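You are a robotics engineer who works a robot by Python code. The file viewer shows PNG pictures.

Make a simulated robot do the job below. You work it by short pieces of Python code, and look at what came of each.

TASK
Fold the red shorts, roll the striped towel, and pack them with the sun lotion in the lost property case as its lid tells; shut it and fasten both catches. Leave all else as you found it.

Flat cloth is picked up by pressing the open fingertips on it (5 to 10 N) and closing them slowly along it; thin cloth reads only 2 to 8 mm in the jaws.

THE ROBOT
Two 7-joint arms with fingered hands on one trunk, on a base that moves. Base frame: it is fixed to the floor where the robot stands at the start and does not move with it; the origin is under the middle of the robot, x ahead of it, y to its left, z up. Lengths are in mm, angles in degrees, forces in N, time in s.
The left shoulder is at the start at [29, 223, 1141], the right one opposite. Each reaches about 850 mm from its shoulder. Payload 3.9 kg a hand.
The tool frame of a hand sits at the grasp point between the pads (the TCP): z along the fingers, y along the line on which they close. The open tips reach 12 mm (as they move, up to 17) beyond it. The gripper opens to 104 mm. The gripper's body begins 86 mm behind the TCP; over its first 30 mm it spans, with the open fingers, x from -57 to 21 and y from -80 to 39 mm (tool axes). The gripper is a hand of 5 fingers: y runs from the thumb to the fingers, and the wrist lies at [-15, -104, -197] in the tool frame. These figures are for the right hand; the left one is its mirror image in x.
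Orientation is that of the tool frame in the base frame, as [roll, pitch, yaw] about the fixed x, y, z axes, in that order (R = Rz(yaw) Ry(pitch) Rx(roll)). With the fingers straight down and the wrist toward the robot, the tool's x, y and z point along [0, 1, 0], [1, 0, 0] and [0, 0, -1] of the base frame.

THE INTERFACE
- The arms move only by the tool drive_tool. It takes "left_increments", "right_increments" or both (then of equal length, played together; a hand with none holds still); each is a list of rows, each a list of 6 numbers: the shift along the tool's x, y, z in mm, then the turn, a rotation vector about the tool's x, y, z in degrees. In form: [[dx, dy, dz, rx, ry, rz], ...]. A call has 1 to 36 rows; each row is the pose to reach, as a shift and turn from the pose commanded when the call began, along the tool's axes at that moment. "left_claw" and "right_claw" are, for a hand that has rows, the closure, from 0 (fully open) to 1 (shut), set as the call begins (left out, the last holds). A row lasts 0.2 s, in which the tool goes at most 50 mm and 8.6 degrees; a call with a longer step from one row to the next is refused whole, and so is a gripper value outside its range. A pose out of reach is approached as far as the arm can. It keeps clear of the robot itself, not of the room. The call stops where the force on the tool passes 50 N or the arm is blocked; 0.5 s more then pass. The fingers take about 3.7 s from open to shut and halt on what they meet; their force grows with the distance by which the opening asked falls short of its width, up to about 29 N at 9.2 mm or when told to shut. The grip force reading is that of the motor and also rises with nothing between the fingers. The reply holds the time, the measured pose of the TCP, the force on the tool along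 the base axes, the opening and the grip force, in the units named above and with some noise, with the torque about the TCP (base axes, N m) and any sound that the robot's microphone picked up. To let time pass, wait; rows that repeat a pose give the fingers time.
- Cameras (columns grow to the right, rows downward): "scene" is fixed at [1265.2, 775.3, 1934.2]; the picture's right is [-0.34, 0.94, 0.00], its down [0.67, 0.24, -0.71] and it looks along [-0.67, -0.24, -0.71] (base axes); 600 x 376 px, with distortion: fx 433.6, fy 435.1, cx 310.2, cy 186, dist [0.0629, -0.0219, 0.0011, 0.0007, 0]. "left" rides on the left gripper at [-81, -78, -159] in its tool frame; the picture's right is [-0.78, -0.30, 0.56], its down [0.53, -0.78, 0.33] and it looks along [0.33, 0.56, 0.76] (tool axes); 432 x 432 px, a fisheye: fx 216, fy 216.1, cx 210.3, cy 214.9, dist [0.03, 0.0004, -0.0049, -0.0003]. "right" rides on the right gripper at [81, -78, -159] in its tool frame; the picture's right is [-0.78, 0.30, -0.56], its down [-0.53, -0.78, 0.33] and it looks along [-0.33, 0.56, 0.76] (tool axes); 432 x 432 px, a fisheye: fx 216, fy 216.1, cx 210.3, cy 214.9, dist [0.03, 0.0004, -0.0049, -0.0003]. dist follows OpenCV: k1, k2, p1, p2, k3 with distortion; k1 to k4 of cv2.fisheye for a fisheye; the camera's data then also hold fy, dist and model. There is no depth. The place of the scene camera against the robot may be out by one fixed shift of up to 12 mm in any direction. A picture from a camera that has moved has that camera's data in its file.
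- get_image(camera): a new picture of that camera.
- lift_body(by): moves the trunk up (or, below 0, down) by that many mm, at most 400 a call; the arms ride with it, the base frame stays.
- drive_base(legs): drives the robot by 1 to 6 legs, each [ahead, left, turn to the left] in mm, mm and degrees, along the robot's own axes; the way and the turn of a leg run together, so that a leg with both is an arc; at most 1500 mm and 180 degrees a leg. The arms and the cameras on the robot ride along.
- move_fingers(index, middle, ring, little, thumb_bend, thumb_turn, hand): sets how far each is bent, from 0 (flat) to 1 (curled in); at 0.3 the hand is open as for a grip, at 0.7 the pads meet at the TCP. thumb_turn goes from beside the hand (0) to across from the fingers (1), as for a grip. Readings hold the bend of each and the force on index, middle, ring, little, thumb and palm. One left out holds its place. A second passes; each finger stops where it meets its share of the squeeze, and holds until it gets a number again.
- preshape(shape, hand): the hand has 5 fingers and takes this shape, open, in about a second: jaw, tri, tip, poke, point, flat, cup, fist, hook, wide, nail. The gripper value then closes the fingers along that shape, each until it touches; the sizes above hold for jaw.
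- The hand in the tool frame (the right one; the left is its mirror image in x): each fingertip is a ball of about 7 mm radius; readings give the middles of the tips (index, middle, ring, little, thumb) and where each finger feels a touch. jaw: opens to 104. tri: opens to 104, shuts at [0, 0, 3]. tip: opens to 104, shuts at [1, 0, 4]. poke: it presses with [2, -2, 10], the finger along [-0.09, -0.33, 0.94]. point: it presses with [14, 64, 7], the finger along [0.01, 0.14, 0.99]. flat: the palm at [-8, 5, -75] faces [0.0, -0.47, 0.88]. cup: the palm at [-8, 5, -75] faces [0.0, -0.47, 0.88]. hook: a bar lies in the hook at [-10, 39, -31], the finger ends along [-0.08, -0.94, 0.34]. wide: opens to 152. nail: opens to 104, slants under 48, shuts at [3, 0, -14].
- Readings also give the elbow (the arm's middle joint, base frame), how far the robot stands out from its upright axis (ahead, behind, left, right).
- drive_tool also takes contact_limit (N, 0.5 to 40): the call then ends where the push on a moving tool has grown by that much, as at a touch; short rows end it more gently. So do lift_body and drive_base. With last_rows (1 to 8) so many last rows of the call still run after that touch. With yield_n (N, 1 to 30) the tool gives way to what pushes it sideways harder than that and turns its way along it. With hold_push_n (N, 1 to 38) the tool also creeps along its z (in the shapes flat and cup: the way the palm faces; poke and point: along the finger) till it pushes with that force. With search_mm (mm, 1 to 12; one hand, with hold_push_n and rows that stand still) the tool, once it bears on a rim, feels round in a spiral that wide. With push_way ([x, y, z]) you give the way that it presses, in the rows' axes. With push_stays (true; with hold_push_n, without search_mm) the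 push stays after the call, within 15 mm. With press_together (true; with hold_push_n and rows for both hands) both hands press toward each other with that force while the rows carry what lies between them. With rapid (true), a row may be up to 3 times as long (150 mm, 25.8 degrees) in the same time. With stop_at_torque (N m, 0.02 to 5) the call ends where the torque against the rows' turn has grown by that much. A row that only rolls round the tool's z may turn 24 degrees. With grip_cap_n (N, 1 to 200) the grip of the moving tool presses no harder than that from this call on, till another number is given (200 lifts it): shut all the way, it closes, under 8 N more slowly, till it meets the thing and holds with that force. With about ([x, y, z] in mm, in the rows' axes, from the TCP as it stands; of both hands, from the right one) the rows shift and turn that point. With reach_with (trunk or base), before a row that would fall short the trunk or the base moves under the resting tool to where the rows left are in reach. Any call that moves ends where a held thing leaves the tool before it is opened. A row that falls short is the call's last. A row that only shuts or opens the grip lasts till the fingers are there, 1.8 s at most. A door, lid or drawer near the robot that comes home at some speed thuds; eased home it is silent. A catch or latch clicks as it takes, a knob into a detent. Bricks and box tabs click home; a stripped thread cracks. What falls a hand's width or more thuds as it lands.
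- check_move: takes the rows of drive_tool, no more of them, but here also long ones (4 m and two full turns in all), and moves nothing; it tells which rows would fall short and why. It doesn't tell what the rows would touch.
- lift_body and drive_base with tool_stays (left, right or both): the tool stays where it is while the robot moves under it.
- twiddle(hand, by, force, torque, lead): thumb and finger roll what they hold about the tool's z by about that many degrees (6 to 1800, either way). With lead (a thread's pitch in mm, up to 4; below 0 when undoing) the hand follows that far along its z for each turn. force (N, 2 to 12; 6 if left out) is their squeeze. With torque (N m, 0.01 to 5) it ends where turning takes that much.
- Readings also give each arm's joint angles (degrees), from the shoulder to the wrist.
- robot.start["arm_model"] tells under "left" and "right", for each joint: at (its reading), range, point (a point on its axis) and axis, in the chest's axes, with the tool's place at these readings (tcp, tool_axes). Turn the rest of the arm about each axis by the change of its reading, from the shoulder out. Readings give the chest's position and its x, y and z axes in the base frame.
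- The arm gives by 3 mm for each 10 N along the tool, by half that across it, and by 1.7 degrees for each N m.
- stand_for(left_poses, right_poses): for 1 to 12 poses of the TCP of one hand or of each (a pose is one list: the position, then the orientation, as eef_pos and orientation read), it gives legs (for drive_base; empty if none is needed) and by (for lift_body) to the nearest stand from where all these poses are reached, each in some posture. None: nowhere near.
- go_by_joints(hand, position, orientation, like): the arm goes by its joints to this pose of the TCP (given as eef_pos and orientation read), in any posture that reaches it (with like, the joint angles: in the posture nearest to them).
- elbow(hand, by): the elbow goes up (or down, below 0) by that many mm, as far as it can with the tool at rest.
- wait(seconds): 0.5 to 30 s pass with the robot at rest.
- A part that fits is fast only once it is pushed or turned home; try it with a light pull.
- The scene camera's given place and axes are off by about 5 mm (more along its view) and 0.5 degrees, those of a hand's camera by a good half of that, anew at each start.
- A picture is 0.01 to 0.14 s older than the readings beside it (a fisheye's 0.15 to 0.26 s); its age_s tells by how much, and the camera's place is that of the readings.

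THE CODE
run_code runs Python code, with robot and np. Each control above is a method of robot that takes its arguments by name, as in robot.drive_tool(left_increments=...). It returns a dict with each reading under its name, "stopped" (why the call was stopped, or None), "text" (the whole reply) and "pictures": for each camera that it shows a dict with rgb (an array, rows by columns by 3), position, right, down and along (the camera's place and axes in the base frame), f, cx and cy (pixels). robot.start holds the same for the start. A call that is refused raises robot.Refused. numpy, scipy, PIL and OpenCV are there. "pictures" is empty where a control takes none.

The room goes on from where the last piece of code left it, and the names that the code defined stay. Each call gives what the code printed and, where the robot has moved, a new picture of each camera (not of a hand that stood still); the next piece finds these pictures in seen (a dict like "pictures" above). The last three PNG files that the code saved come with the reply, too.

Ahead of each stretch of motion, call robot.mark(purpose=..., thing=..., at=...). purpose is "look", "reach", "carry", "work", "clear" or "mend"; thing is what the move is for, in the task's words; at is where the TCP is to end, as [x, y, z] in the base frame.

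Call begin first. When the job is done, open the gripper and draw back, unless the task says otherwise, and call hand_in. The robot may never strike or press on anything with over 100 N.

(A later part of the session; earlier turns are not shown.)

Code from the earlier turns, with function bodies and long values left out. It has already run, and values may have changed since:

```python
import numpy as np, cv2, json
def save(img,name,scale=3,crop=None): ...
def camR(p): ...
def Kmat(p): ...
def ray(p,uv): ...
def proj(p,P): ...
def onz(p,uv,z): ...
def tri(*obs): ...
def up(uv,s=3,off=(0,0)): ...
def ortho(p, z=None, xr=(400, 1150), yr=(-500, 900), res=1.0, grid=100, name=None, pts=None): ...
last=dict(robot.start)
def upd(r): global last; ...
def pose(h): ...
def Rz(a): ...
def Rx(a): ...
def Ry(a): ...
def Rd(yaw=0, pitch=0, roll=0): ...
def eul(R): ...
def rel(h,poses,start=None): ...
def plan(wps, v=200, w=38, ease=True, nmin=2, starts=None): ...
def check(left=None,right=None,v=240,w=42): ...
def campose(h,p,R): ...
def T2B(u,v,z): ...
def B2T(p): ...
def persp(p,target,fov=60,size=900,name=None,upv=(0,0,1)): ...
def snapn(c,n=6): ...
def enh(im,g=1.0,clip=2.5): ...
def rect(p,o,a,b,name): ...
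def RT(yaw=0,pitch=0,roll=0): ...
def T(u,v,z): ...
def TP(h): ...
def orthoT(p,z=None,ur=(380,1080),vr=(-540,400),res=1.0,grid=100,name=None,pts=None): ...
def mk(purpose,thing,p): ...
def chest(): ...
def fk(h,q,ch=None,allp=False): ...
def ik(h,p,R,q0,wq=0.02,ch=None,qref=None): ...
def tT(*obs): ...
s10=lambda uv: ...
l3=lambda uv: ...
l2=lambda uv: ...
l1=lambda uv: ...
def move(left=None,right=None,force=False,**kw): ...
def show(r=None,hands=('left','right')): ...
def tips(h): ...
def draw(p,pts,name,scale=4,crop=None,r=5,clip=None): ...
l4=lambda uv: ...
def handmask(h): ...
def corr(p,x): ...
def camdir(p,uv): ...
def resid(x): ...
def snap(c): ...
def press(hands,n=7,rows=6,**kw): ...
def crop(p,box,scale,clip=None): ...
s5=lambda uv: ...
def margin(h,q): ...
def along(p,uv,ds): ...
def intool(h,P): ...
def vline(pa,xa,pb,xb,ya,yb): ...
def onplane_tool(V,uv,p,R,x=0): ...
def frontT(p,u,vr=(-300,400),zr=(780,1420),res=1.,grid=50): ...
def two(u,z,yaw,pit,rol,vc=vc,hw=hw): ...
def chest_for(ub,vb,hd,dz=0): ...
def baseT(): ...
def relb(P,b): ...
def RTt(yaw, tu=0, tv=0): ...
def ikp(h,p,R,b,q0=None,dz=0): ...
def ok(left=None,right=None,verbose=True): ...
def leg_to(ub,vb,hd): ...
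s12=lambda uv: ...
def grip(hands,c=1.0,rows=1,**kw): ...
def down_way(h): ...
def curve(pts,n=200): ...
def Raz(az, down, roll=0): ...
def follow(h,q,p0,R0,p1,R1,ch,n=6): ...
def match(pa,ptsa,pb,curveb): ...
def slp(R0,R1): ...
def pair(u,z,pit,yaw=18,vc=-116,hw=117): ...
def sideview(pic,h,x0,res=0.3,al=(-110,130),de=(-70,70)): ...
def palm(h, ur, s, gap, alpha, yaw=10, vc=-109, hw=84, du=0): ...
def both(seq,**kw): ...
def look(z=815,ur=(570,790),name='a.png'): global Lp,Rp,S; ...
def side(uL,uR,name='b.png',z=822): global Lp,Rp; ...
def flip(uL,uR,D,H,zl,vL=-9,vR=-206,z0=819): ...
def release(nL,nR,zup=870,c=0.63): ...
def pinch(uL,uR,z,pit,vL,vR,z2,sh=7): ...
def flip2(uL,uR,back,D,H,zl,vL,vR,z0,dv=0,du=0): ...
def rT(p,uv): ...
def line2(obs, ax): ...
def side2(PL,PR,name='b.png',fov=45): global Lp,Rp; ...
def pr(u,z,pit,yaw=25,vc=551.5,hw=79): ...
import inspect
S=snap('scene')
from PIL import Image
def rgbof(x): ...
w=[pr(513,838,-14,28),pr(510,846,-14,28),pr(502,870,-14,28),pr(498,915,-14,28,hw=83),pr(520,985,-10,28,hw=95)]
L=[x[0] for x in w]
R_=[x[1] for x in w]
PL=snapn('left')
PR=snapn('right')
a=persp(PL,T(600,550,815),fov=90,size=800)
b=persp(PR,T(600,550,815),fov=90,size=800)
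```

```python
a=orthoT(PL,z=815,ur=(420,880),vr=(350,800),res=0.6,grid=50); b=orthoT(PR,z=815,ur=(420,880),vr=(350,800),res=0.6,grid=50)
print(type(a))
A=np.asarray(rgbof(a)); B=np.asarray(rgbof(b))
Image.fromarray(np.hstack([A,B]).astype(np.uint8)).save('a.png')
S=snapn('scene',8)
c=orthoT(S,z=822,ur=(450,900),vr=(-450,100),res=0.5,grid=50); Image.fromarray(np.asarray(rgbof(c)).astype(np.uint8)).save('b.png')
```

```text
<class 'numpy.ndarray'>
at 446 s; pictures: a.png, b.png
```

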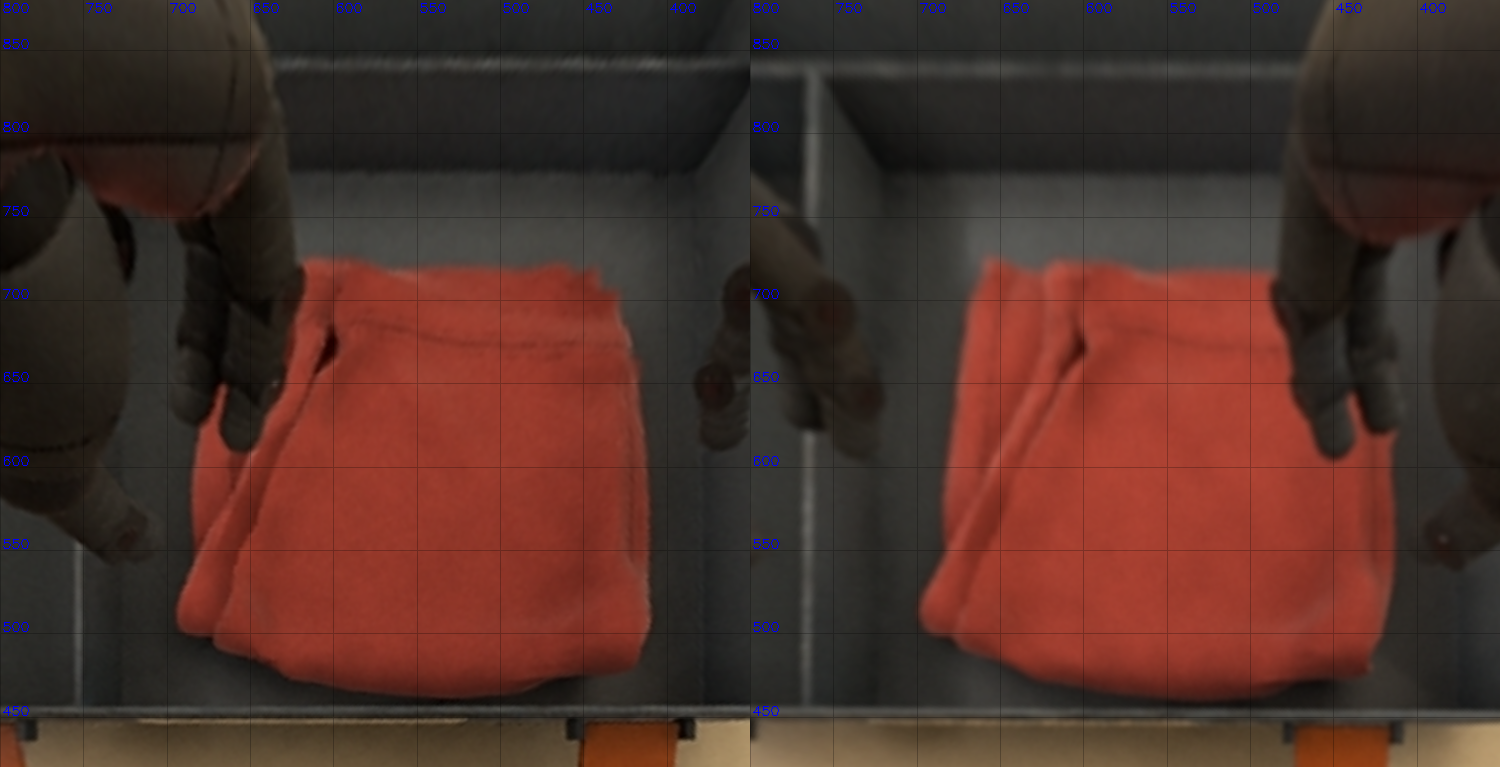

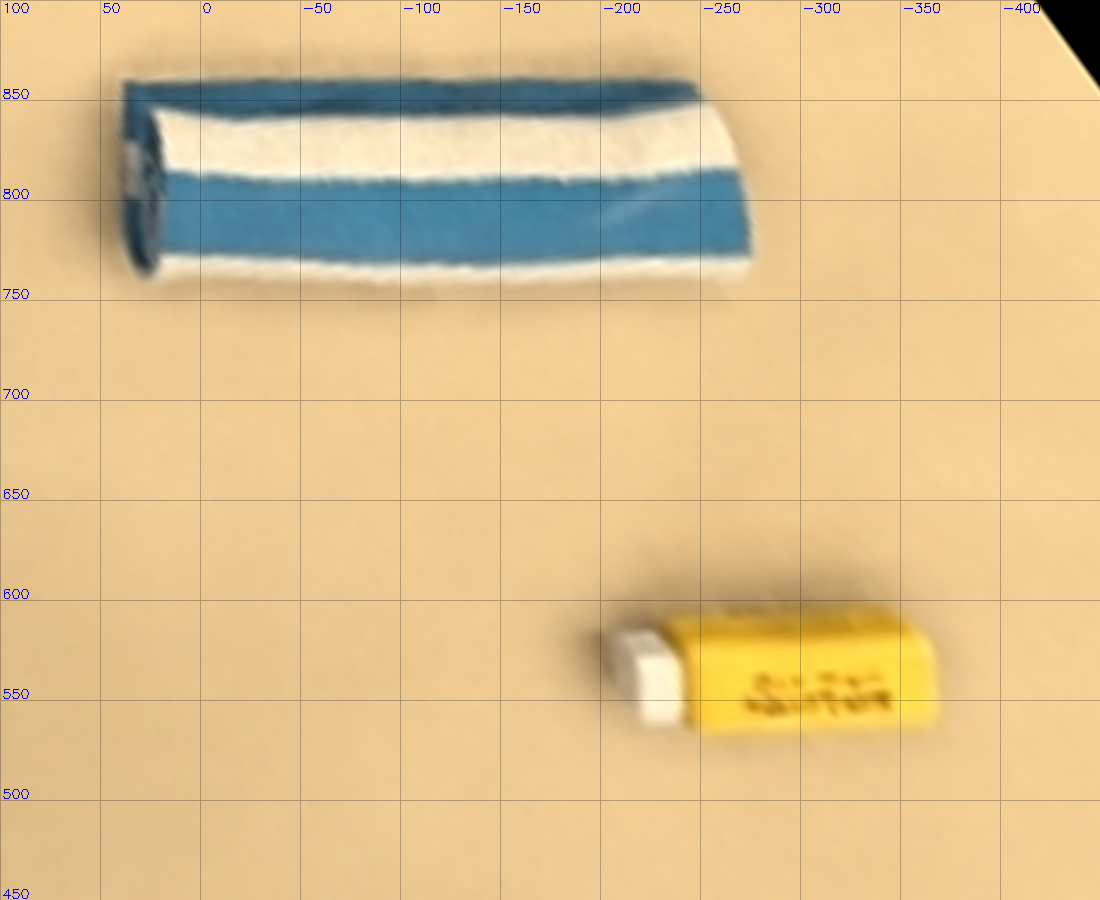

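```python
print(baseT())
print(last.keys() if isinstance(last,dict) else type(last))
qL=np.array([62.1, 40.6, -59.8, 141.0, 58.7, -100.3, 58.3]); qR=np.array([115.0, 40.8, -115.3, 140.7, 66.2, -62.5, 79.0])
for h in ('left','right'):
    print(h,[j['range'] for j in robot.start['arm_model'][h]['joints']] if 'joints' in robot.start['arm_model'][h] else robot.start['arm_model'][h].keys())
for vb in (40,0,-40,-80,-120):
    b=(212,vb,0)
    print(vb, ikp('left',T(798,-118,813),RT(0,0),b,qL), ikp('right',T(560,-262,815),RT(0,0),b,qR))
print(RT(0,25,29).round(2)); print(RT(0,0,29).round(2)); print(RT(0,0,0).round(2))
```

```text
(np.float64(212.0), np.float64(545.0), 0.2)
dict_keys(['stopped', 'text', 'time_s', 'left_eef_pos', 'left_orientation', 'left_contact_force', 'left_moment', 'left_gripper_width', 'left_grasp_force', 'left_shape', 'left_bend', 'left_finger forces', 'left_fingertips', 'left_joint angles', 'left_elbow', 'right_eef_pos', 'right_orientation', 'right_contact_force', 'right_moment', 'right_gripper_width', 'right_grasp_force', 'right_shape', 'right_bend', 'right_finger forces', 'right_fingertips', 'right_joint angles', 'right_elbow', 'trunk travel left (down, up)', 'robot x, y, heading', 'stands out', 'chest position', 'chest axes', 'pictures', 'arm_model', "left joints allow a turn about the tool's z of", 'right hand out of reach, approached as far as the arm can', "right joints allow a turn about the tool's z of", 'left_mean force', 'right_mean force', 'left_touch', 'stopped in row 10 (left hand)', 'right_touch'])
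left dict_keys(['at', 'range', 'point', 'axis', 'slides', 'tcp', 'tool_axes'])
right dict_keys(['at', 'range', 'point', 'axis', 'slides', 'tcp', 'tool_axes'])
left [ 798. -118.  813.] [ 68.7 -22.  -89.5  29.4  36.5 -57.1  68.1] 1.9 0.7 elb [ 291.   85. 1087.] wr [ 479. -139. 1010.] wrT [ 691.  -99. 1010.]
right [ 560. -262.  815.] [  88.4   74.9 -131.   128.4   13.2  -48.7   91.2] 0.0 0.0 elb [ 115. -532. 1183.] wr [ 244. -317. 1013.] wrT [ 456. -277. 1013.]
40 [ 68.7 -22.  -89.5  29.4  36.5 -57.1  68.1] [  88.4   74.9 -131.   128.4   13.2  -48.7   91.2]
left [ 798. -118.  813.] [ 64.7 -12.8 -79.8  43.3  26.7 -63.6  66.5] 0.0 0.0 elb [ 301.  135. 1063.] wr [ 482. -103. 1010.] wrT [ 694. -103. 1010.]
right [ 560. -262.  815.] [  86.    67.4 -129.4  130.5   12.3  -56.2   97.4] 0.0 0.0 elb [ 154. -516. 1176.] wr [ 244. -277. 1012.] wrT [ 456. -277. 1012.]
0 [ 64.7 -12.8 -79.8  43.3  26.7 -63.6  66.5] [  86.    67.4 -129.4  130.5   12.3  -56.2   97.4]
left [ 798. -118.  813.] [ 63.1  -4.6 -78.2  54.1  25.6 -66.3  66.3] 0.0 0.0 elb [ 306.  180. 1050.] wr [ 482.  -63. 1010.] wrT [ 694. -103. 1010.]
right [ 560. -262.  815.] [  84.3   59.3 -127.9  131.6   12.9  -63.3  102.8] 0.0 0.0 elb [ 194. -493. 1167.] wr [ 244. -237. 1013.] wrT [ 456. -277. 1013.]
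-40 [ 63.1  -4.6 -78.2  54.1  25.6 -66.3  66.3] [  84.3   59.3 -127.9  131.6   12.9  -63.3  102.8]
left [ 798. -118.  813.] [ 61.7   2.5 -76.7  62.1  25.3 -67.7  65.3] 0.0 0.0 elb [ 305.  221. 1042.] wr [ 482.  -23. 1010.] wrT [ 694. -103. 1010.]
right [ 560. -262.  815.] [  83.    50.6 -126.4  131.5   14.8  -69.7  107.5] 0.0 0.0 elb [ 232. -462. 1158.] wr [ 243. -197. 1012.] wrT [ 455. -277. 1012.]
-80 [ 61.7   2.5 -76.7  62.1  25.3 -67.7  65.3] [  83.    50.6 -126.4  131.5   14.8  -69.7  107.5]
left [ 798. -118.  813.] [ 60.3   9.  -75.   68.4  25.5 -68.   63.7] 0.0 0.0 elb [ 300.  258. 1037.] wr [ 482.   17. 1010.] wrT [ 694. -103. 1010.]
right [ 560. -262.  815.] [  82.2   41.9 -124.9  130.4   17.7  -75.   111.7] 0.0 0.0 elb [ 266. -426. 1150.] wr [ 243. -157. 1012.] wrT [ 455. -277. 1012.]
-120 [ 60.3   9.  -75.   68.4  25.5 -68.   63.7] [  82.2   41.9 -124.9  130.4   17.7  -75.   111.7]
[[-0.15  0.93  0.34]
 [ 0.86 -0.04  0.51]
 [ 0.48  0.37 -0.79]]
[[-0.15  0.98 -0.08]
 [ 0.86  0.17  0.48]
 [ 0.48  0.   -0.87]]
[[-0.17  0.98  0.  ]
 [ 0.98  0.17  0.  ]
 [ 0.    0.   -1.  ]]
at 446 s; pictures: none, as the robot has not moved
```

```python
mk('reach','striped towel',T(798,-122,885))
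r=robot.drive_base(legs=[leg_to(212,-60,0)]); upd(r); show(r); print(baseT())
r=robot.preshape(shape='jaw',hand='left'); upd(r)
pl,Rl=pose('left'); pr_,Rr=pose('right')
Lw=[(T(640,20,960),RT(-20,-7)),(T(760,-90,915),RT(-5,-2)),(T(798,-122,885),RT(0,0))]
Rw=[(T(525,-225,965),RT(20,-7)),(T(548,-258,920),RT(6,-2)),(T(559,-264,885),RT(0,0))]
# camera clearances on the way
def camp(h,p,R): return p+R@np.array([-81 if h=='left' else 81,-78,-159])
for (a,Ra),(b,Rb) in zip([(pl,Rl)]+Lw,[(pr_,Rr)]+Rw):
    cl,cr=camp('left',a,Ra),camp('right',b,Rb)
    print(np.linalg.norm(cl-cr).round(), np.linalg.norm(cl-(b+Rb@np.array([-15,0,-100]))).round(), np.linalg.norm(cl-(b+Rb@np.array([-15,-104,-197]))).round())
print(ok(left=Lw,right=Rw))
```

```text
t 449.9 stopped: None | sound: 
  left T [517.9  47.8 985.5] F [0.2, -0.5, -0.1] w 32.1 g 0.1 ff [0.0, 0.0, 0.2, 0.0, 0.0, 0.1] j [62.0, 40.7, -59.6, 140.9, 58.7, -100.2, 58.0] elb [ 460.  375. 1082.]
  right T [ 515.9 -142.4  984.7] F [-0.4, -0.4, 0.1] w 31.5 g 0.1 ff [0.0, 0.1, 0.0, 0.1, 0.1, 0.1] j [115.0, 40.5, -115.2, 140.6, 66.4, -62.6, 79.2] elb [ 466. -472. 1298.]
(np.float64(211.1), np.float64(-44.7), -0.7)
92.0 193.0 193.0
175.0 209.0 256.0
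214.0 177.0 261.0
240.0 188.0 278.0
8 rows: right hand would fall short: row 3, 4 (row 3: joint 4 at its end (1 is at the shoulder); short by 11.0 mm and 2.0 degrees; another posture of the arm reaches the last pose; with reach_with the robot looks for a place from which the rows are in reach)
False
at 451 s; pictures: scene, right, left
```

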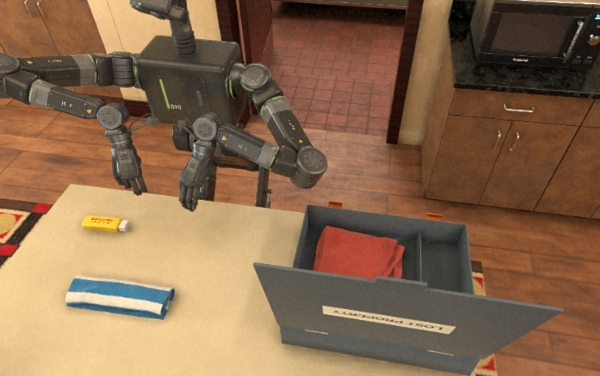

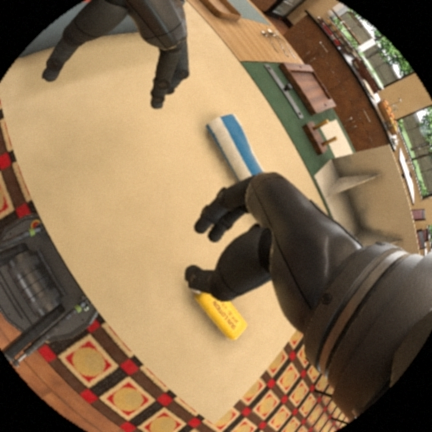

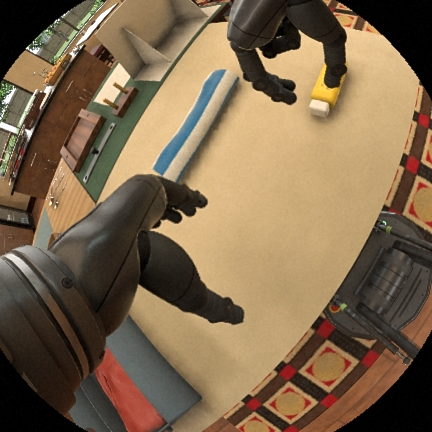

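```python
Rw=[(T(540,-205,940),RT(20,-8)),(T(558,-252,900),RT(7,-3)),(T(559,-264,875),RT(0,0))]
if ok(left=Lw,right=Rw):
    move(left=Lw,right=Rw,v=200,lc=0.0,rc=0.2)
    PL=snapn('left'); PR=snapn('right'); S=snapn('scene')
    a=orthoT(PL,z=820,ur=(680,900),vr=(-320,80),res=0.4,grid=50); b=orthoT(PR,z=827,ur=(480,640),vr=(-450,-150),res=0.3,grid=20)
    Image.fromarray(a.astype(np.uint8)).save('a.png'); Image.fromarray(b.astype(np.uint8)).save('b.png')
```

```text
8 rows: every row is in reach
t 456.6 stopped: None | sound: 
  left T [ 798.2 -122.1  884.3] F [-0.4, 0.5, 0.4] w 96.6 g 0.1 ff [0.0, 0.1, 0.0, 0.1, 0.0, 0.1] j [66.1, -1.5, -70.8, 63.5, 26.5, -76.7, 62.2] elb [ 526.  146. 1068.]
  right T [ 559.2 -264.3  874.9] F [-0.5, -0.1, -0.2] w 82.2 g 0.1 ff [0.1, 0.0, 0.0, 0.1, 0.0, 0.0] j [92.2, 61.2, -123.8, 138.3, 24.7, -67.9, 96.9] elb [ 395. -550. 1193.]
  >> ["left joints allow a turn about the tool's z of: [90.0, -40.0]", "right joints allow a turn about the tool's z of: [80.0, -50.0]"]
at 464 s; pictures: scene, right, left, a.png, b.png
```

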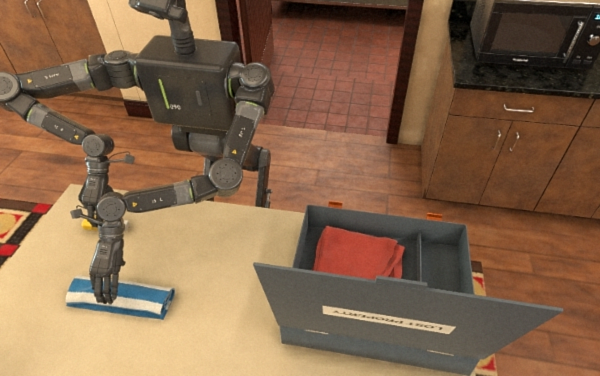

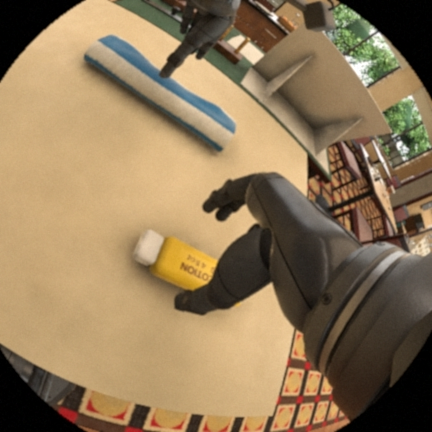

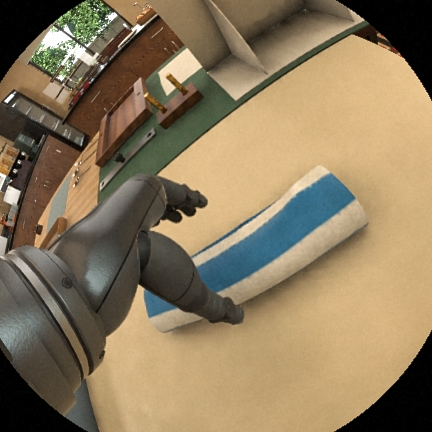

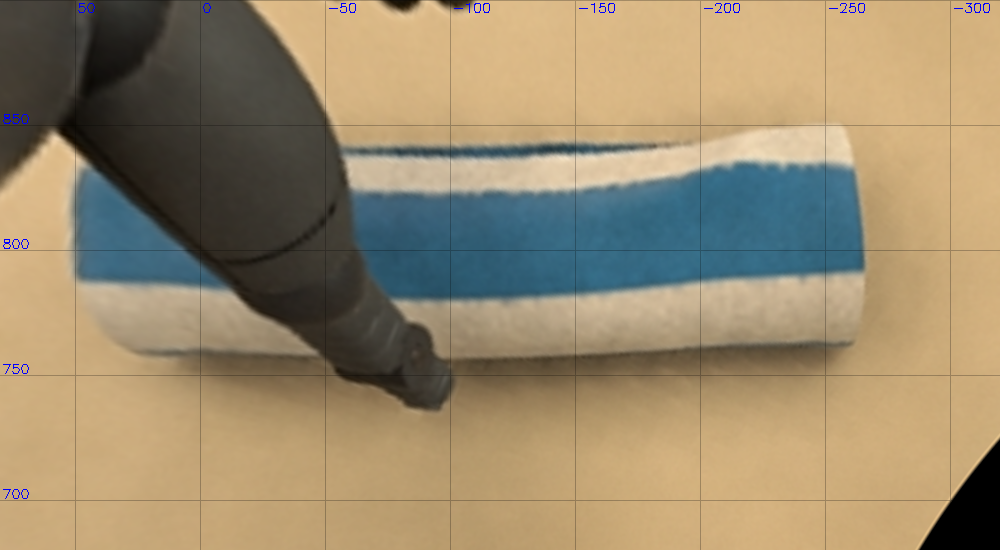

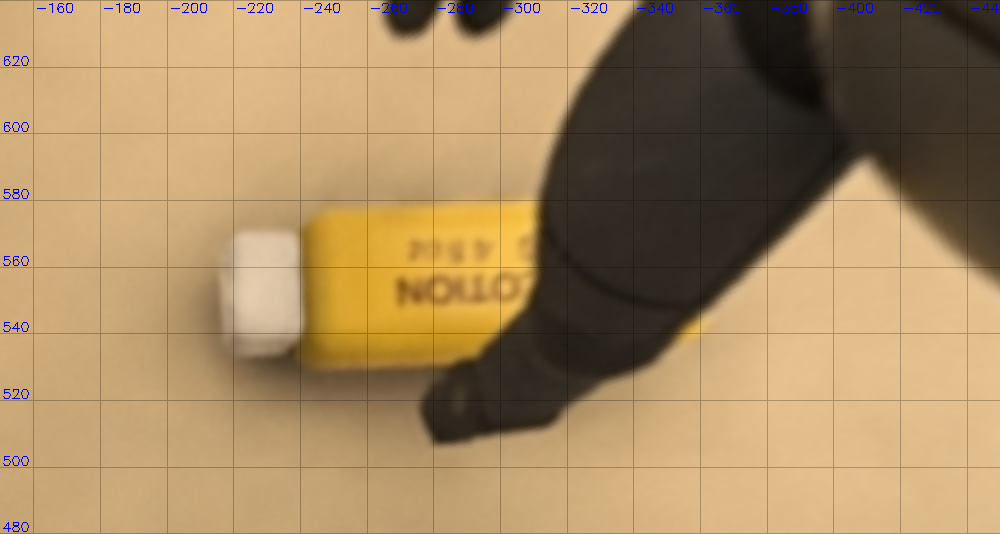

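```python
mk('reach','striped towel and sun lotion',T(802,-122,817.5))
move(left=[(T(803,-122,850),RT(1,0)),(T(802,-122,817.5),RT(1,0))],right=[(T(557.5,-260,848),RT(2.5,0)),(T(557,-259,825),RT(2.5,0))],v=90,rc=0.36)
for h in ('left','right'):
    print(h); print(np.array([B2T(t) for t in tips(h)]).round(1))
PL=snap('left'); PR=snap('right')
a=persp(PL,T(800,-140,815),fov=70,size=800); b=persp(PR,T(557,-260,815),fov=50,size=800)
Image.fromarray(np.hstack([rgbof(a),rgbof(b)]).astype(np.uint8)).save('a.png')
```

```text
t 466.3 stopped: None | sound: 
  left T [ 802.3 -123.1  818.3] F [-0.2, -0.1, 0.1] w 96.6 g 0.0 ff [0.0, 0.0, 0.1, 0.0, 0.1, 0.0] j [67.3, -2.8, -84.9, 55.1, 31.6, -65.2, 70.5] elb [ 526.  138. 1069.]
  right T [ 557.2 -259.8  824.7] F [-0.4, -0.3, 0.3] w 66.6 g 0.1 ff [0.1, 0.0, 0.1, 0.1, 0.0, 0.1] j [81.5, 58.9, -122.3, 133.2, 15.0, -65.3, 98.0] elb [ 402. -543. 1159.]
  >> ["left joints allow a turn about the tool's z of: [80.0, -30.0]", "right joints allow a turn about the tool's z of: [90.0, -50.0]"]
left
[[ 860.7 -128.3  815.3]
 [ 860.9 -110.8  814.9]
 [ 861.9  -94.3  819.2]
 [ 858.3  -78.9  837.2]
 [ 743.5 -123.8  817.1]]
right
[[ 596.7 -248.5  821. ]
 [ 597.2 -267.6  820.9]
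 [ 551.  -285.2  879.3]
 [ 551.5 -296.1  886.9]
 [ 516.5 -261.5  821.5]]
at 467 s; pictures: scene, right, left, a.png
```

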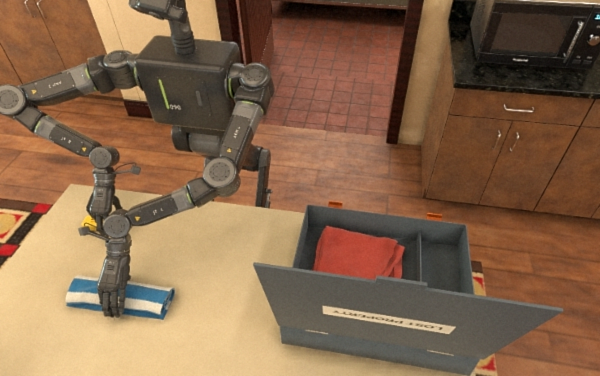

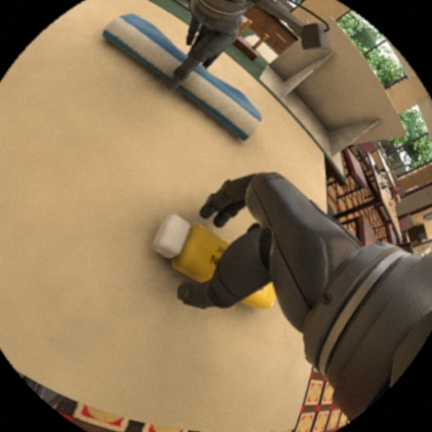

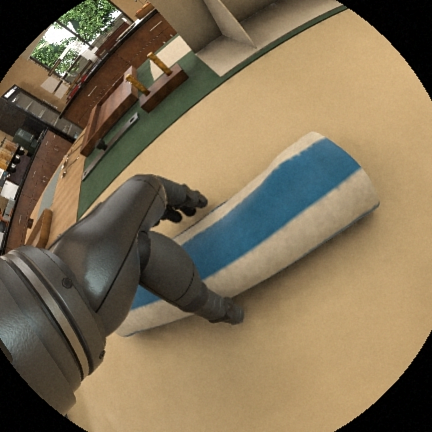

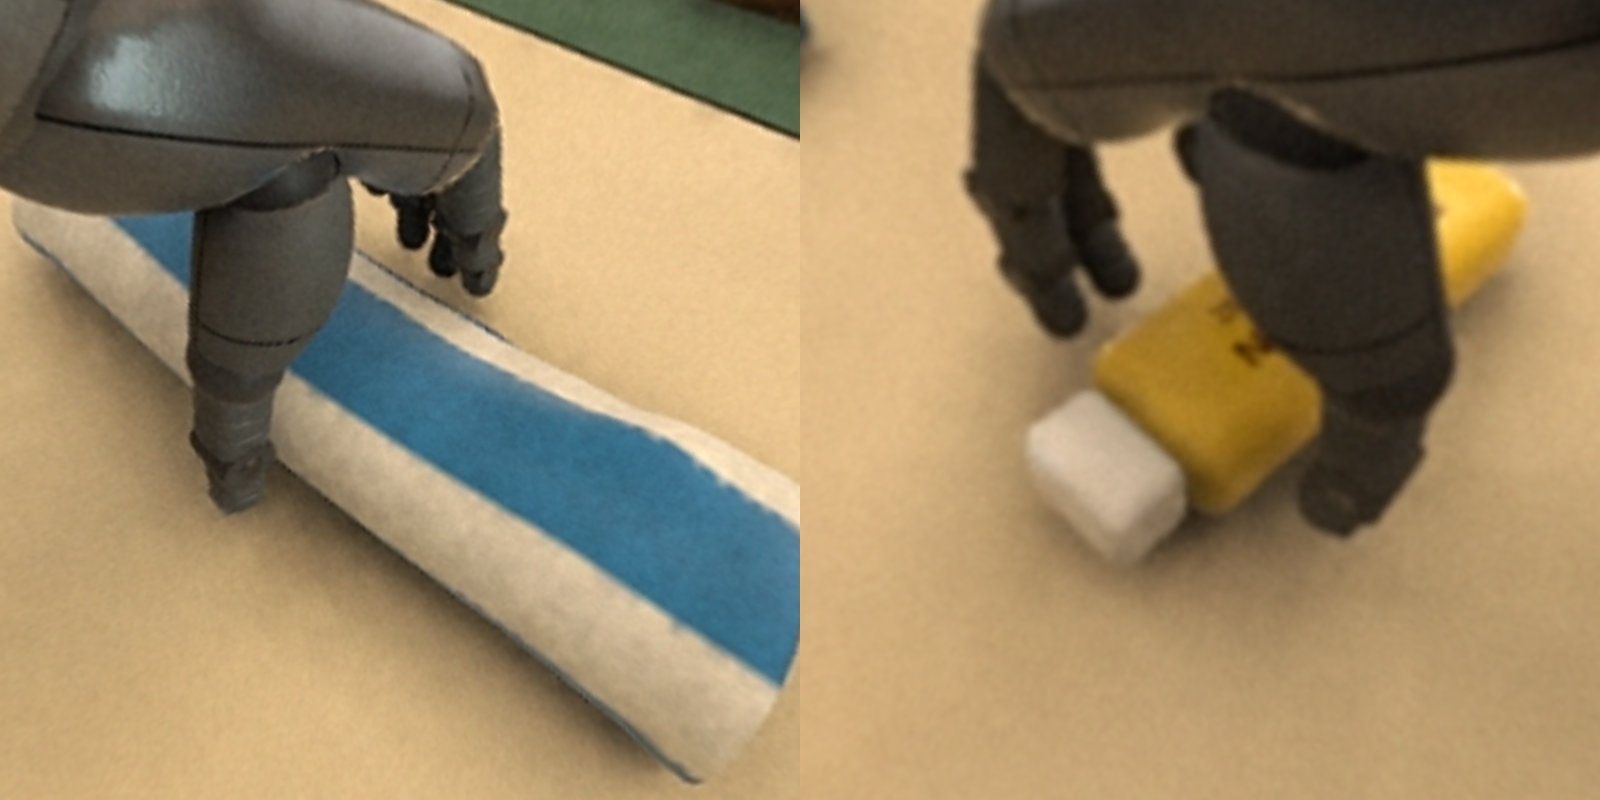

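```python
mk('reach','striped towel and sun lotion',T(800,-122,812.5))
move(left=[(T(801,-123,812.5),RT(1,0))],right=[(T(557,-263,819.5),RT(2.5,0))],v=30,lc=0.55,rc=1.0,hold=8,grip_cap_n=12)
for h in ('left','right'):
    print(h); print(np.array([B2T(t) for t in tips(h)]).round(1))
PL=snap('left'); PR=snap('right')
a=persp(PL,T(800,-140,815),fov=70,size=800); b=persp(PR,T(557,-260,815),fov=50,size=800); c=persp(PR,T(800,-120,825),fov=55,size=800)
Image.fromarray(np.hstack([rgbof(a),rgbof(b)]).astype(np.uint8)).save('a.png'); Image.fromarray(rgbof(c).astype(np.uint8)).save('b.png')
```

```text
t 471.0 stopped: None | sound: 
  left T [ 801.1 -123.2  813.2] F [0.4, -0.1, 1.3] w 29.7 g 0.2 ff [0.0, 0.0, 0.0, 0.1, 0.0, 0.0] j [66.8, -2.9, -85.0, 54.8, 31.0, -64.7, 70.7] elb [ 525.  137. 1067.]
  right T [ 556.9 -263.2  819.8] F [0.1, -0.4, -0.1] w 39.6 g 11.5 ff [5.6, 6.0, 0.0, 0.0, 11.5, 0.0] j [80.9, 59.4, -122.6, 132.6, 14.2, -64.4, 98.0] elb [ 399. -545. 1157.]
  >> ["left joints allow a turn about the tool's z of: [80.0, -30.0]", "right joints allow a turn about the tool's z of: [90.0, -50.0]"]
left
[[ 823.6 -129.   809.1]
 [ 822.6 -111.8  808.9]
 [ 817.7  -94.6  812.5]
 [ 819.1  -80.1  825.2]
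 [ 777.1 -123.4  809.8]]
right
[[ 581.9 -253.5  815.7]
 [ 583.5 -270.2  815.3]
 [ 553.2 -288.   885.9]
 [ 552.7 -300.   889.5]
 [ 526.7 -264.7  816.4]]
at 471 s; pictures: scene, right, left, a.png, b.png
```

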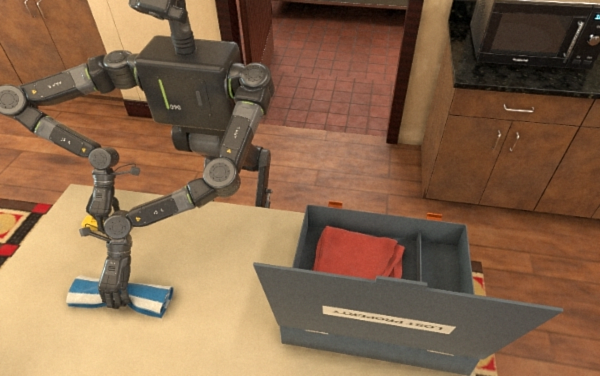

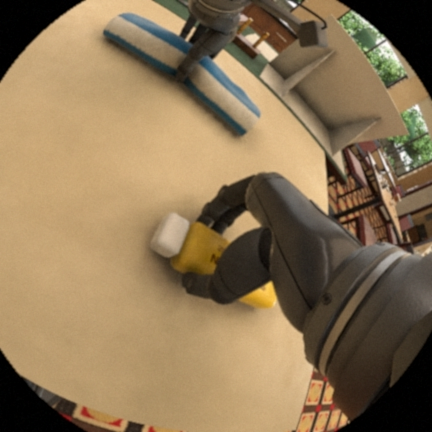

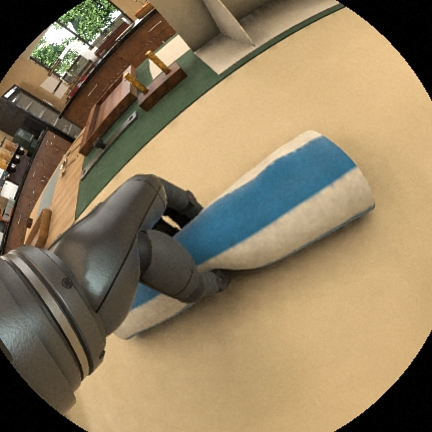

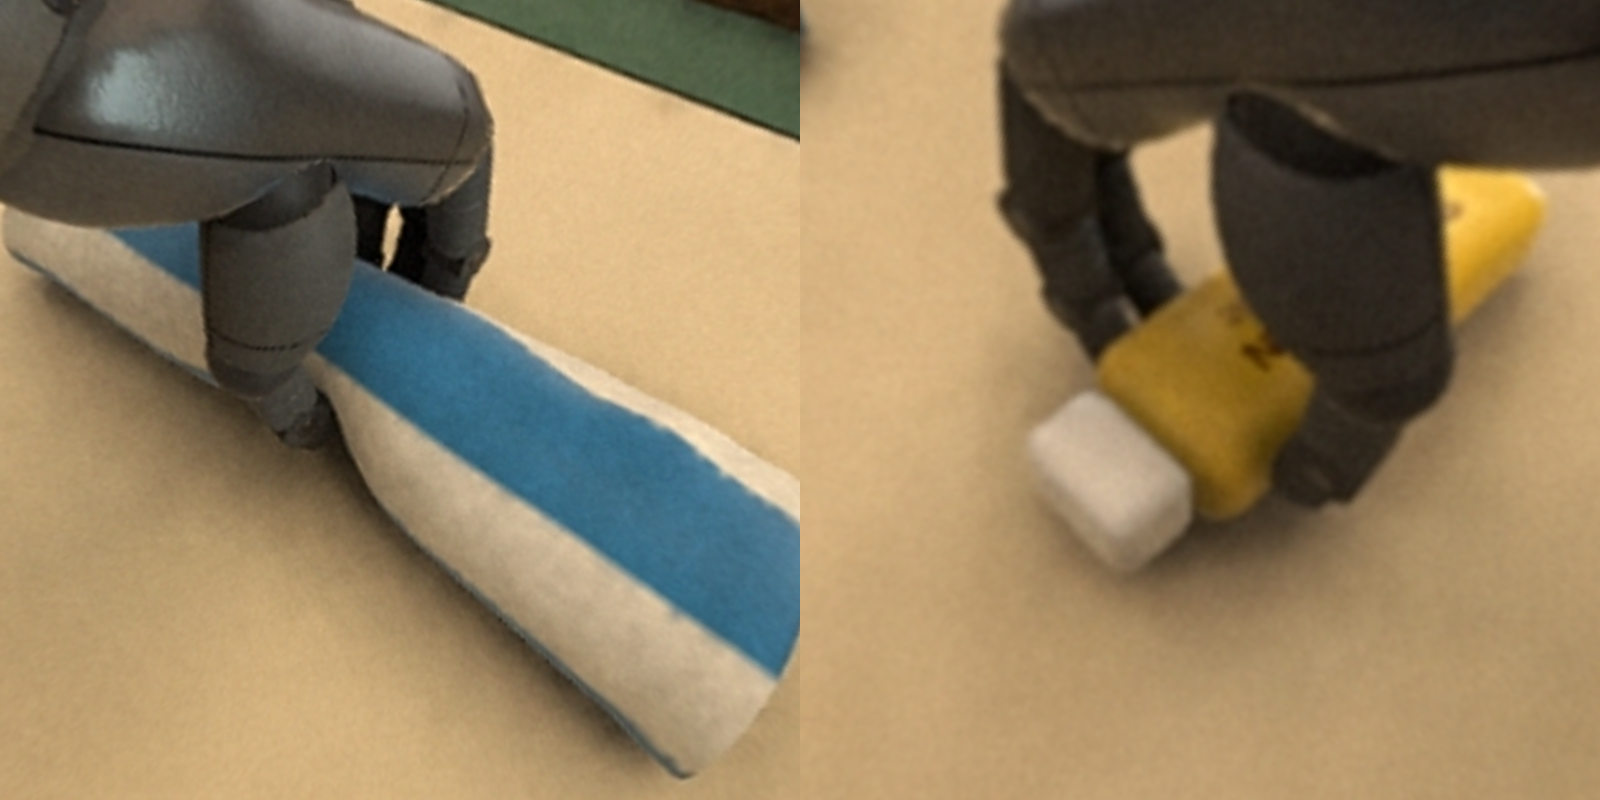

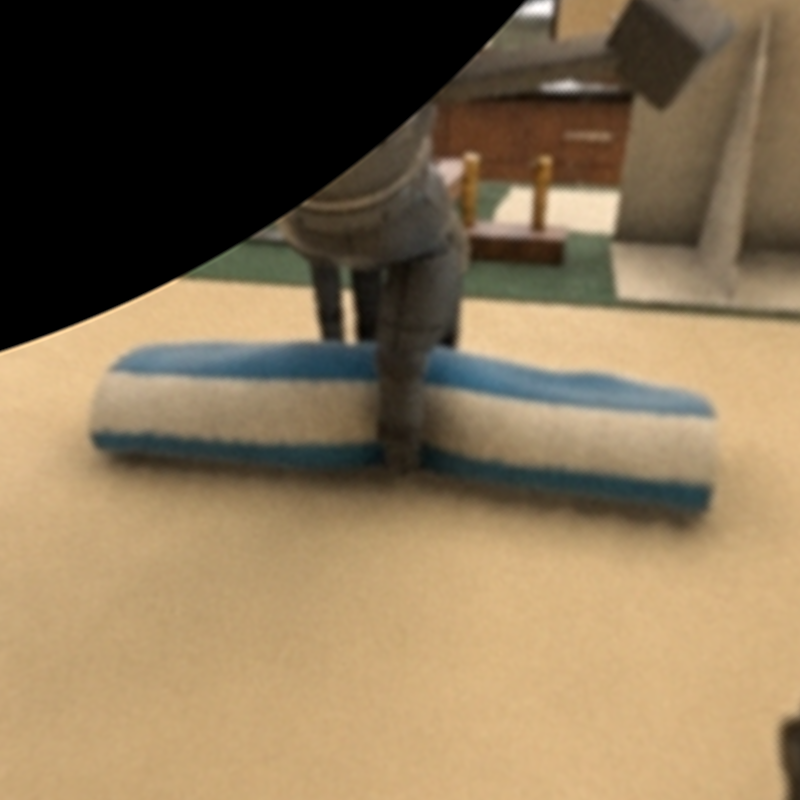

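```python
mk('carry','striped towel and sun lotion',T(790,-118,890))
move(left=[(T(800,-123,835),RT(1,0)),(T(792,-118,890),RT(0,0))],right=[(T(558,-263,840),RT(2.5,0)),(T(565,-263,890),RT(2.5,0))],v=60,lc=0.66)
for h in ('left','right'):
    print(h); print(np.array([B2T(t) for t in tips(h)]).round(1))
PL=snap('left'); PR=snap('right'); S=snapn('scene')
a=persp(PL,T(795,-140,880),fov=90,size=800); b=persp(PR,T(562,-260,885),fov=60,size=800); c=persp(PR,T(795,-120,870),fov=60,size=800); d=persp(S,T(795,-120,870),fov=17,size=800)
Image.fromarray(np.hstack([rgbof(a),rgbof(b)]).astype(np.uint8)).save('a.png'); Image.fromarray(np.hstack([rgbof(c),rgbof(d)]).astype(np.uint8)).save('b.png')
```

```text
t 473.3 stopped: None | sound: 
  left T [ 792.8 -117.2  888.5] F [0.0, -0.6, -0.7] w 33.6 g 0.0 ff [0.0, 0.0, 0.0, 0.0, 0.1, 0.1] j [72.7, 1.8, -82.2, 67.0, 35.6, -74.2, 69.8] elb [ 540.  164. 1098.]
  right T [ 565.1 -263.1  889.6] F [-0.3, -0.2, -1.3] w 38.1 g 12.1 ff [5.8, 5.6, 0.0, 0.0, 11.5, 0.1] j [91.7, 63.6, -119.0, 138.6, 28.4, -66.5, 90.6] elb [ 384. -557. 1192.]
  >> ["left joints allow a turn about the tool's z of: [90.0, -50.0]", "right joints allow a turn about the tool's z of: [90.0, -50.0]"]
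left
[[ 817.6 -123.2  885.5]
 [ 817.4 -106.1  885. ]
 [ 819.3  -89.6  888.5]
 [ 820.   -74.   899.6]
 [ 766.5 -117.8  885.3]]
right
[[ 590.9 -254.   885.6]
 [ 592.6 -271.3  885.4]
 [ 562.2 -288.4  955.4]
 [ 561.1 -300.7  958.9]
 [ 535.8 -263.7  886.8]]
at 473 s; pictures: scene, right, left, a.png, b.png
```

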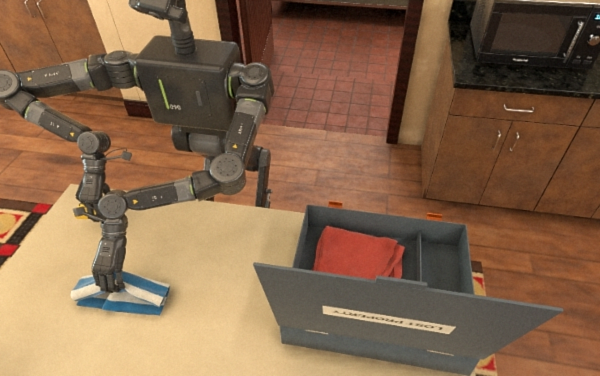

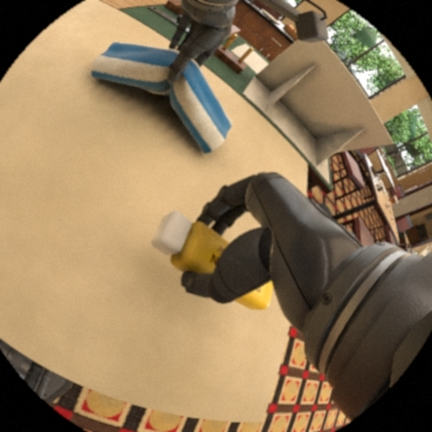

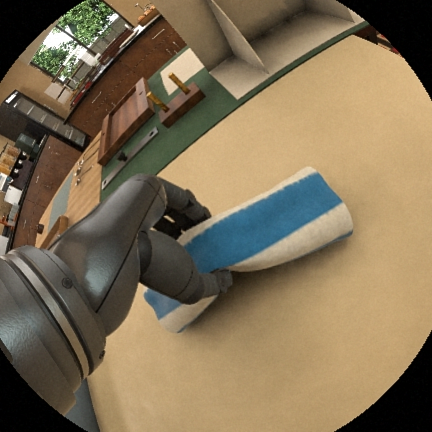

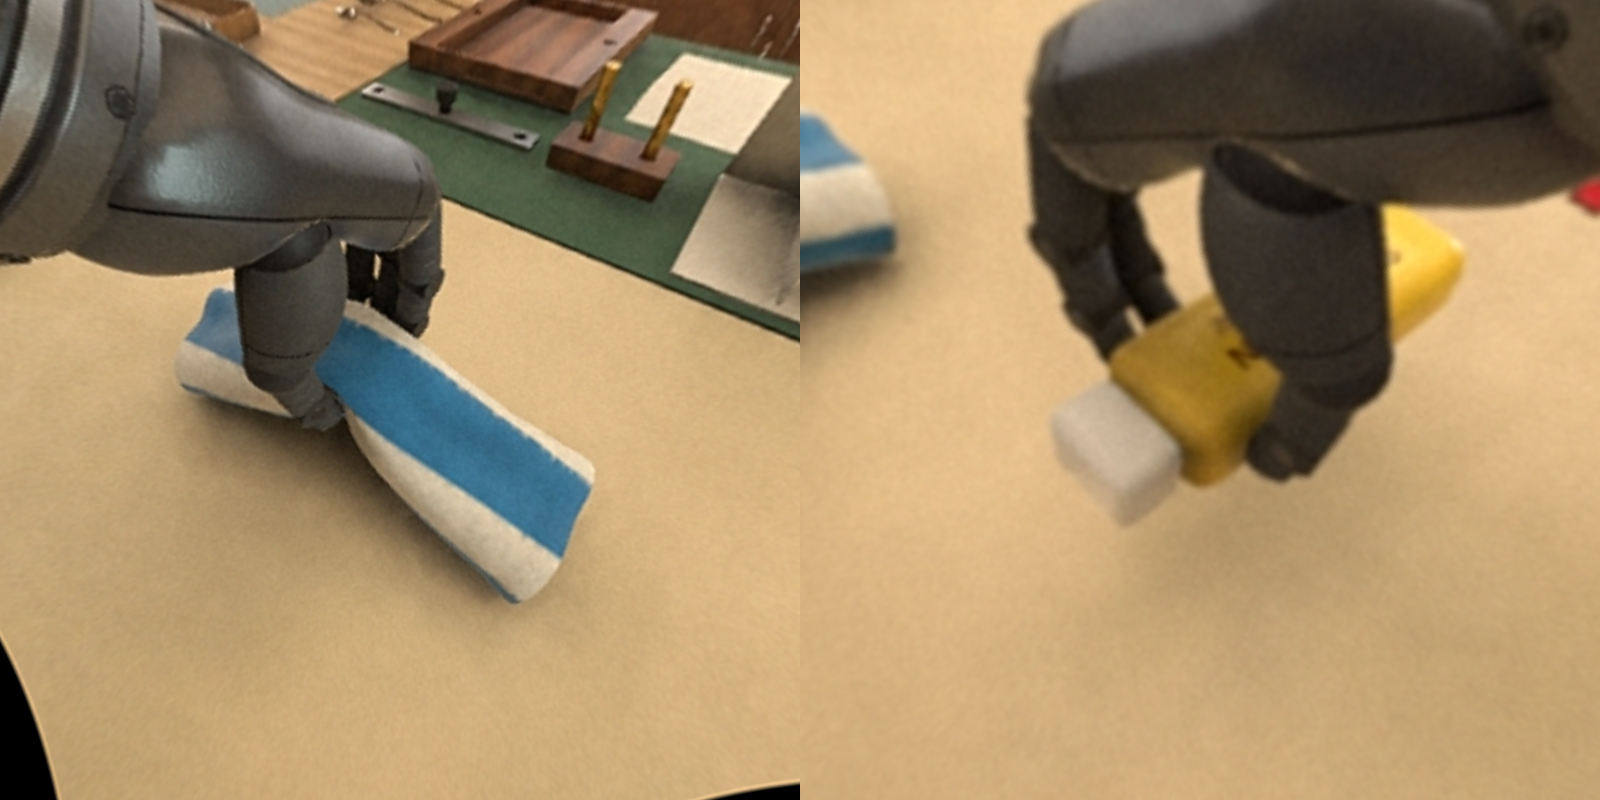

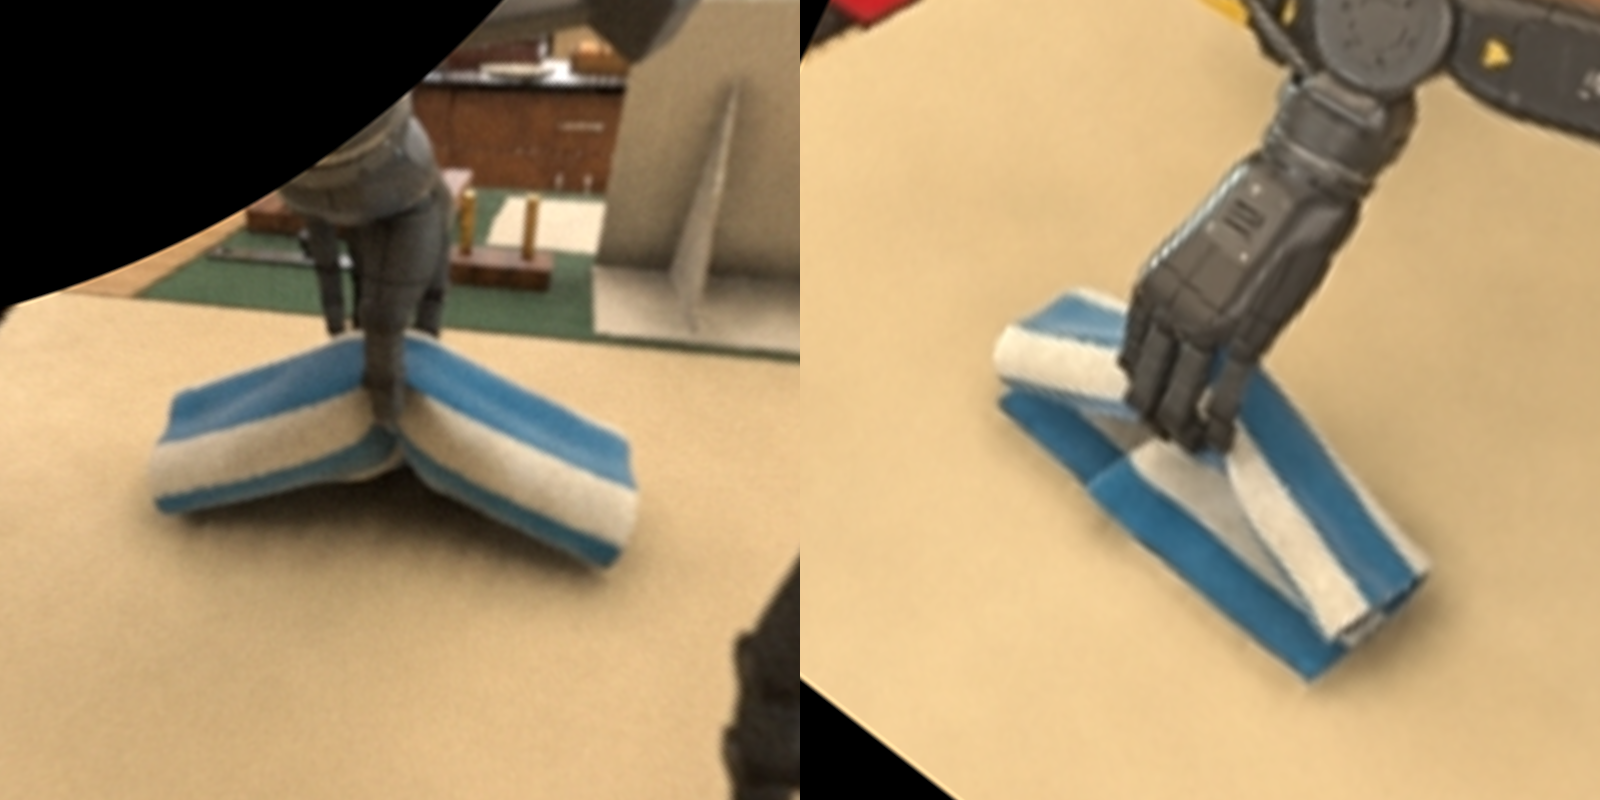

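```python
mk('carry','striped towel',T(770,-100,965))
move(left=[(T(792,-118,890),RT(0,0))],v=60,lc=0.8,hold=2,quiet=True)
move(left=[(T(786,-114,920),RT(0,0)),(T(770,-100,965),RT(0,0))],v=60)
print(np.array([B2T(t) for t in tips('left')]).round(1))
PL=snap('left'); PR=snap('right'); S=snapn('scene')
a=persp(PL,T(770,-120,930),fov=90,size=800); c=persp(PR,T(770,-100,900),fov=60,size=800); d=persp(S,T(770,-100,910),fov=17,size=800)
Image.fromarray(np.hstack([rgbof(a)]).astype(np.uint8)).save('a.png'); Image.fromarray(np.hstack([rgbof(c),rgbof(d)]).astype(np.uint8)).save('b.png')
```

```text
t 478.0 stopped: None | sound: 
  left T [770.5 -99.3 965.7] F [-0.1, -0.3, -1.1] w 15.9 g 0.8 ff [0.0, 0.1, 0.0, 0.0, 0.0, 0.0] j [77.5, 6.9, -77.0, 79.7, 40.0, -85.2, 69.4] elb [ 547.  194. 1127.]
  >> ["left joints allow a turn about the tool's z of: [110.0, -70.0]"]
[[ 785.2 -104.8  961.2]
 [ 786.2  -88.3  961.6]
 [ 780.2  -70.7  964.9]
 [ 782.6  -56.1  977.1]
 [ 752.9  -99.7  962.9]]
at 479 s; pictures: scene, left, a.png, b.png
```

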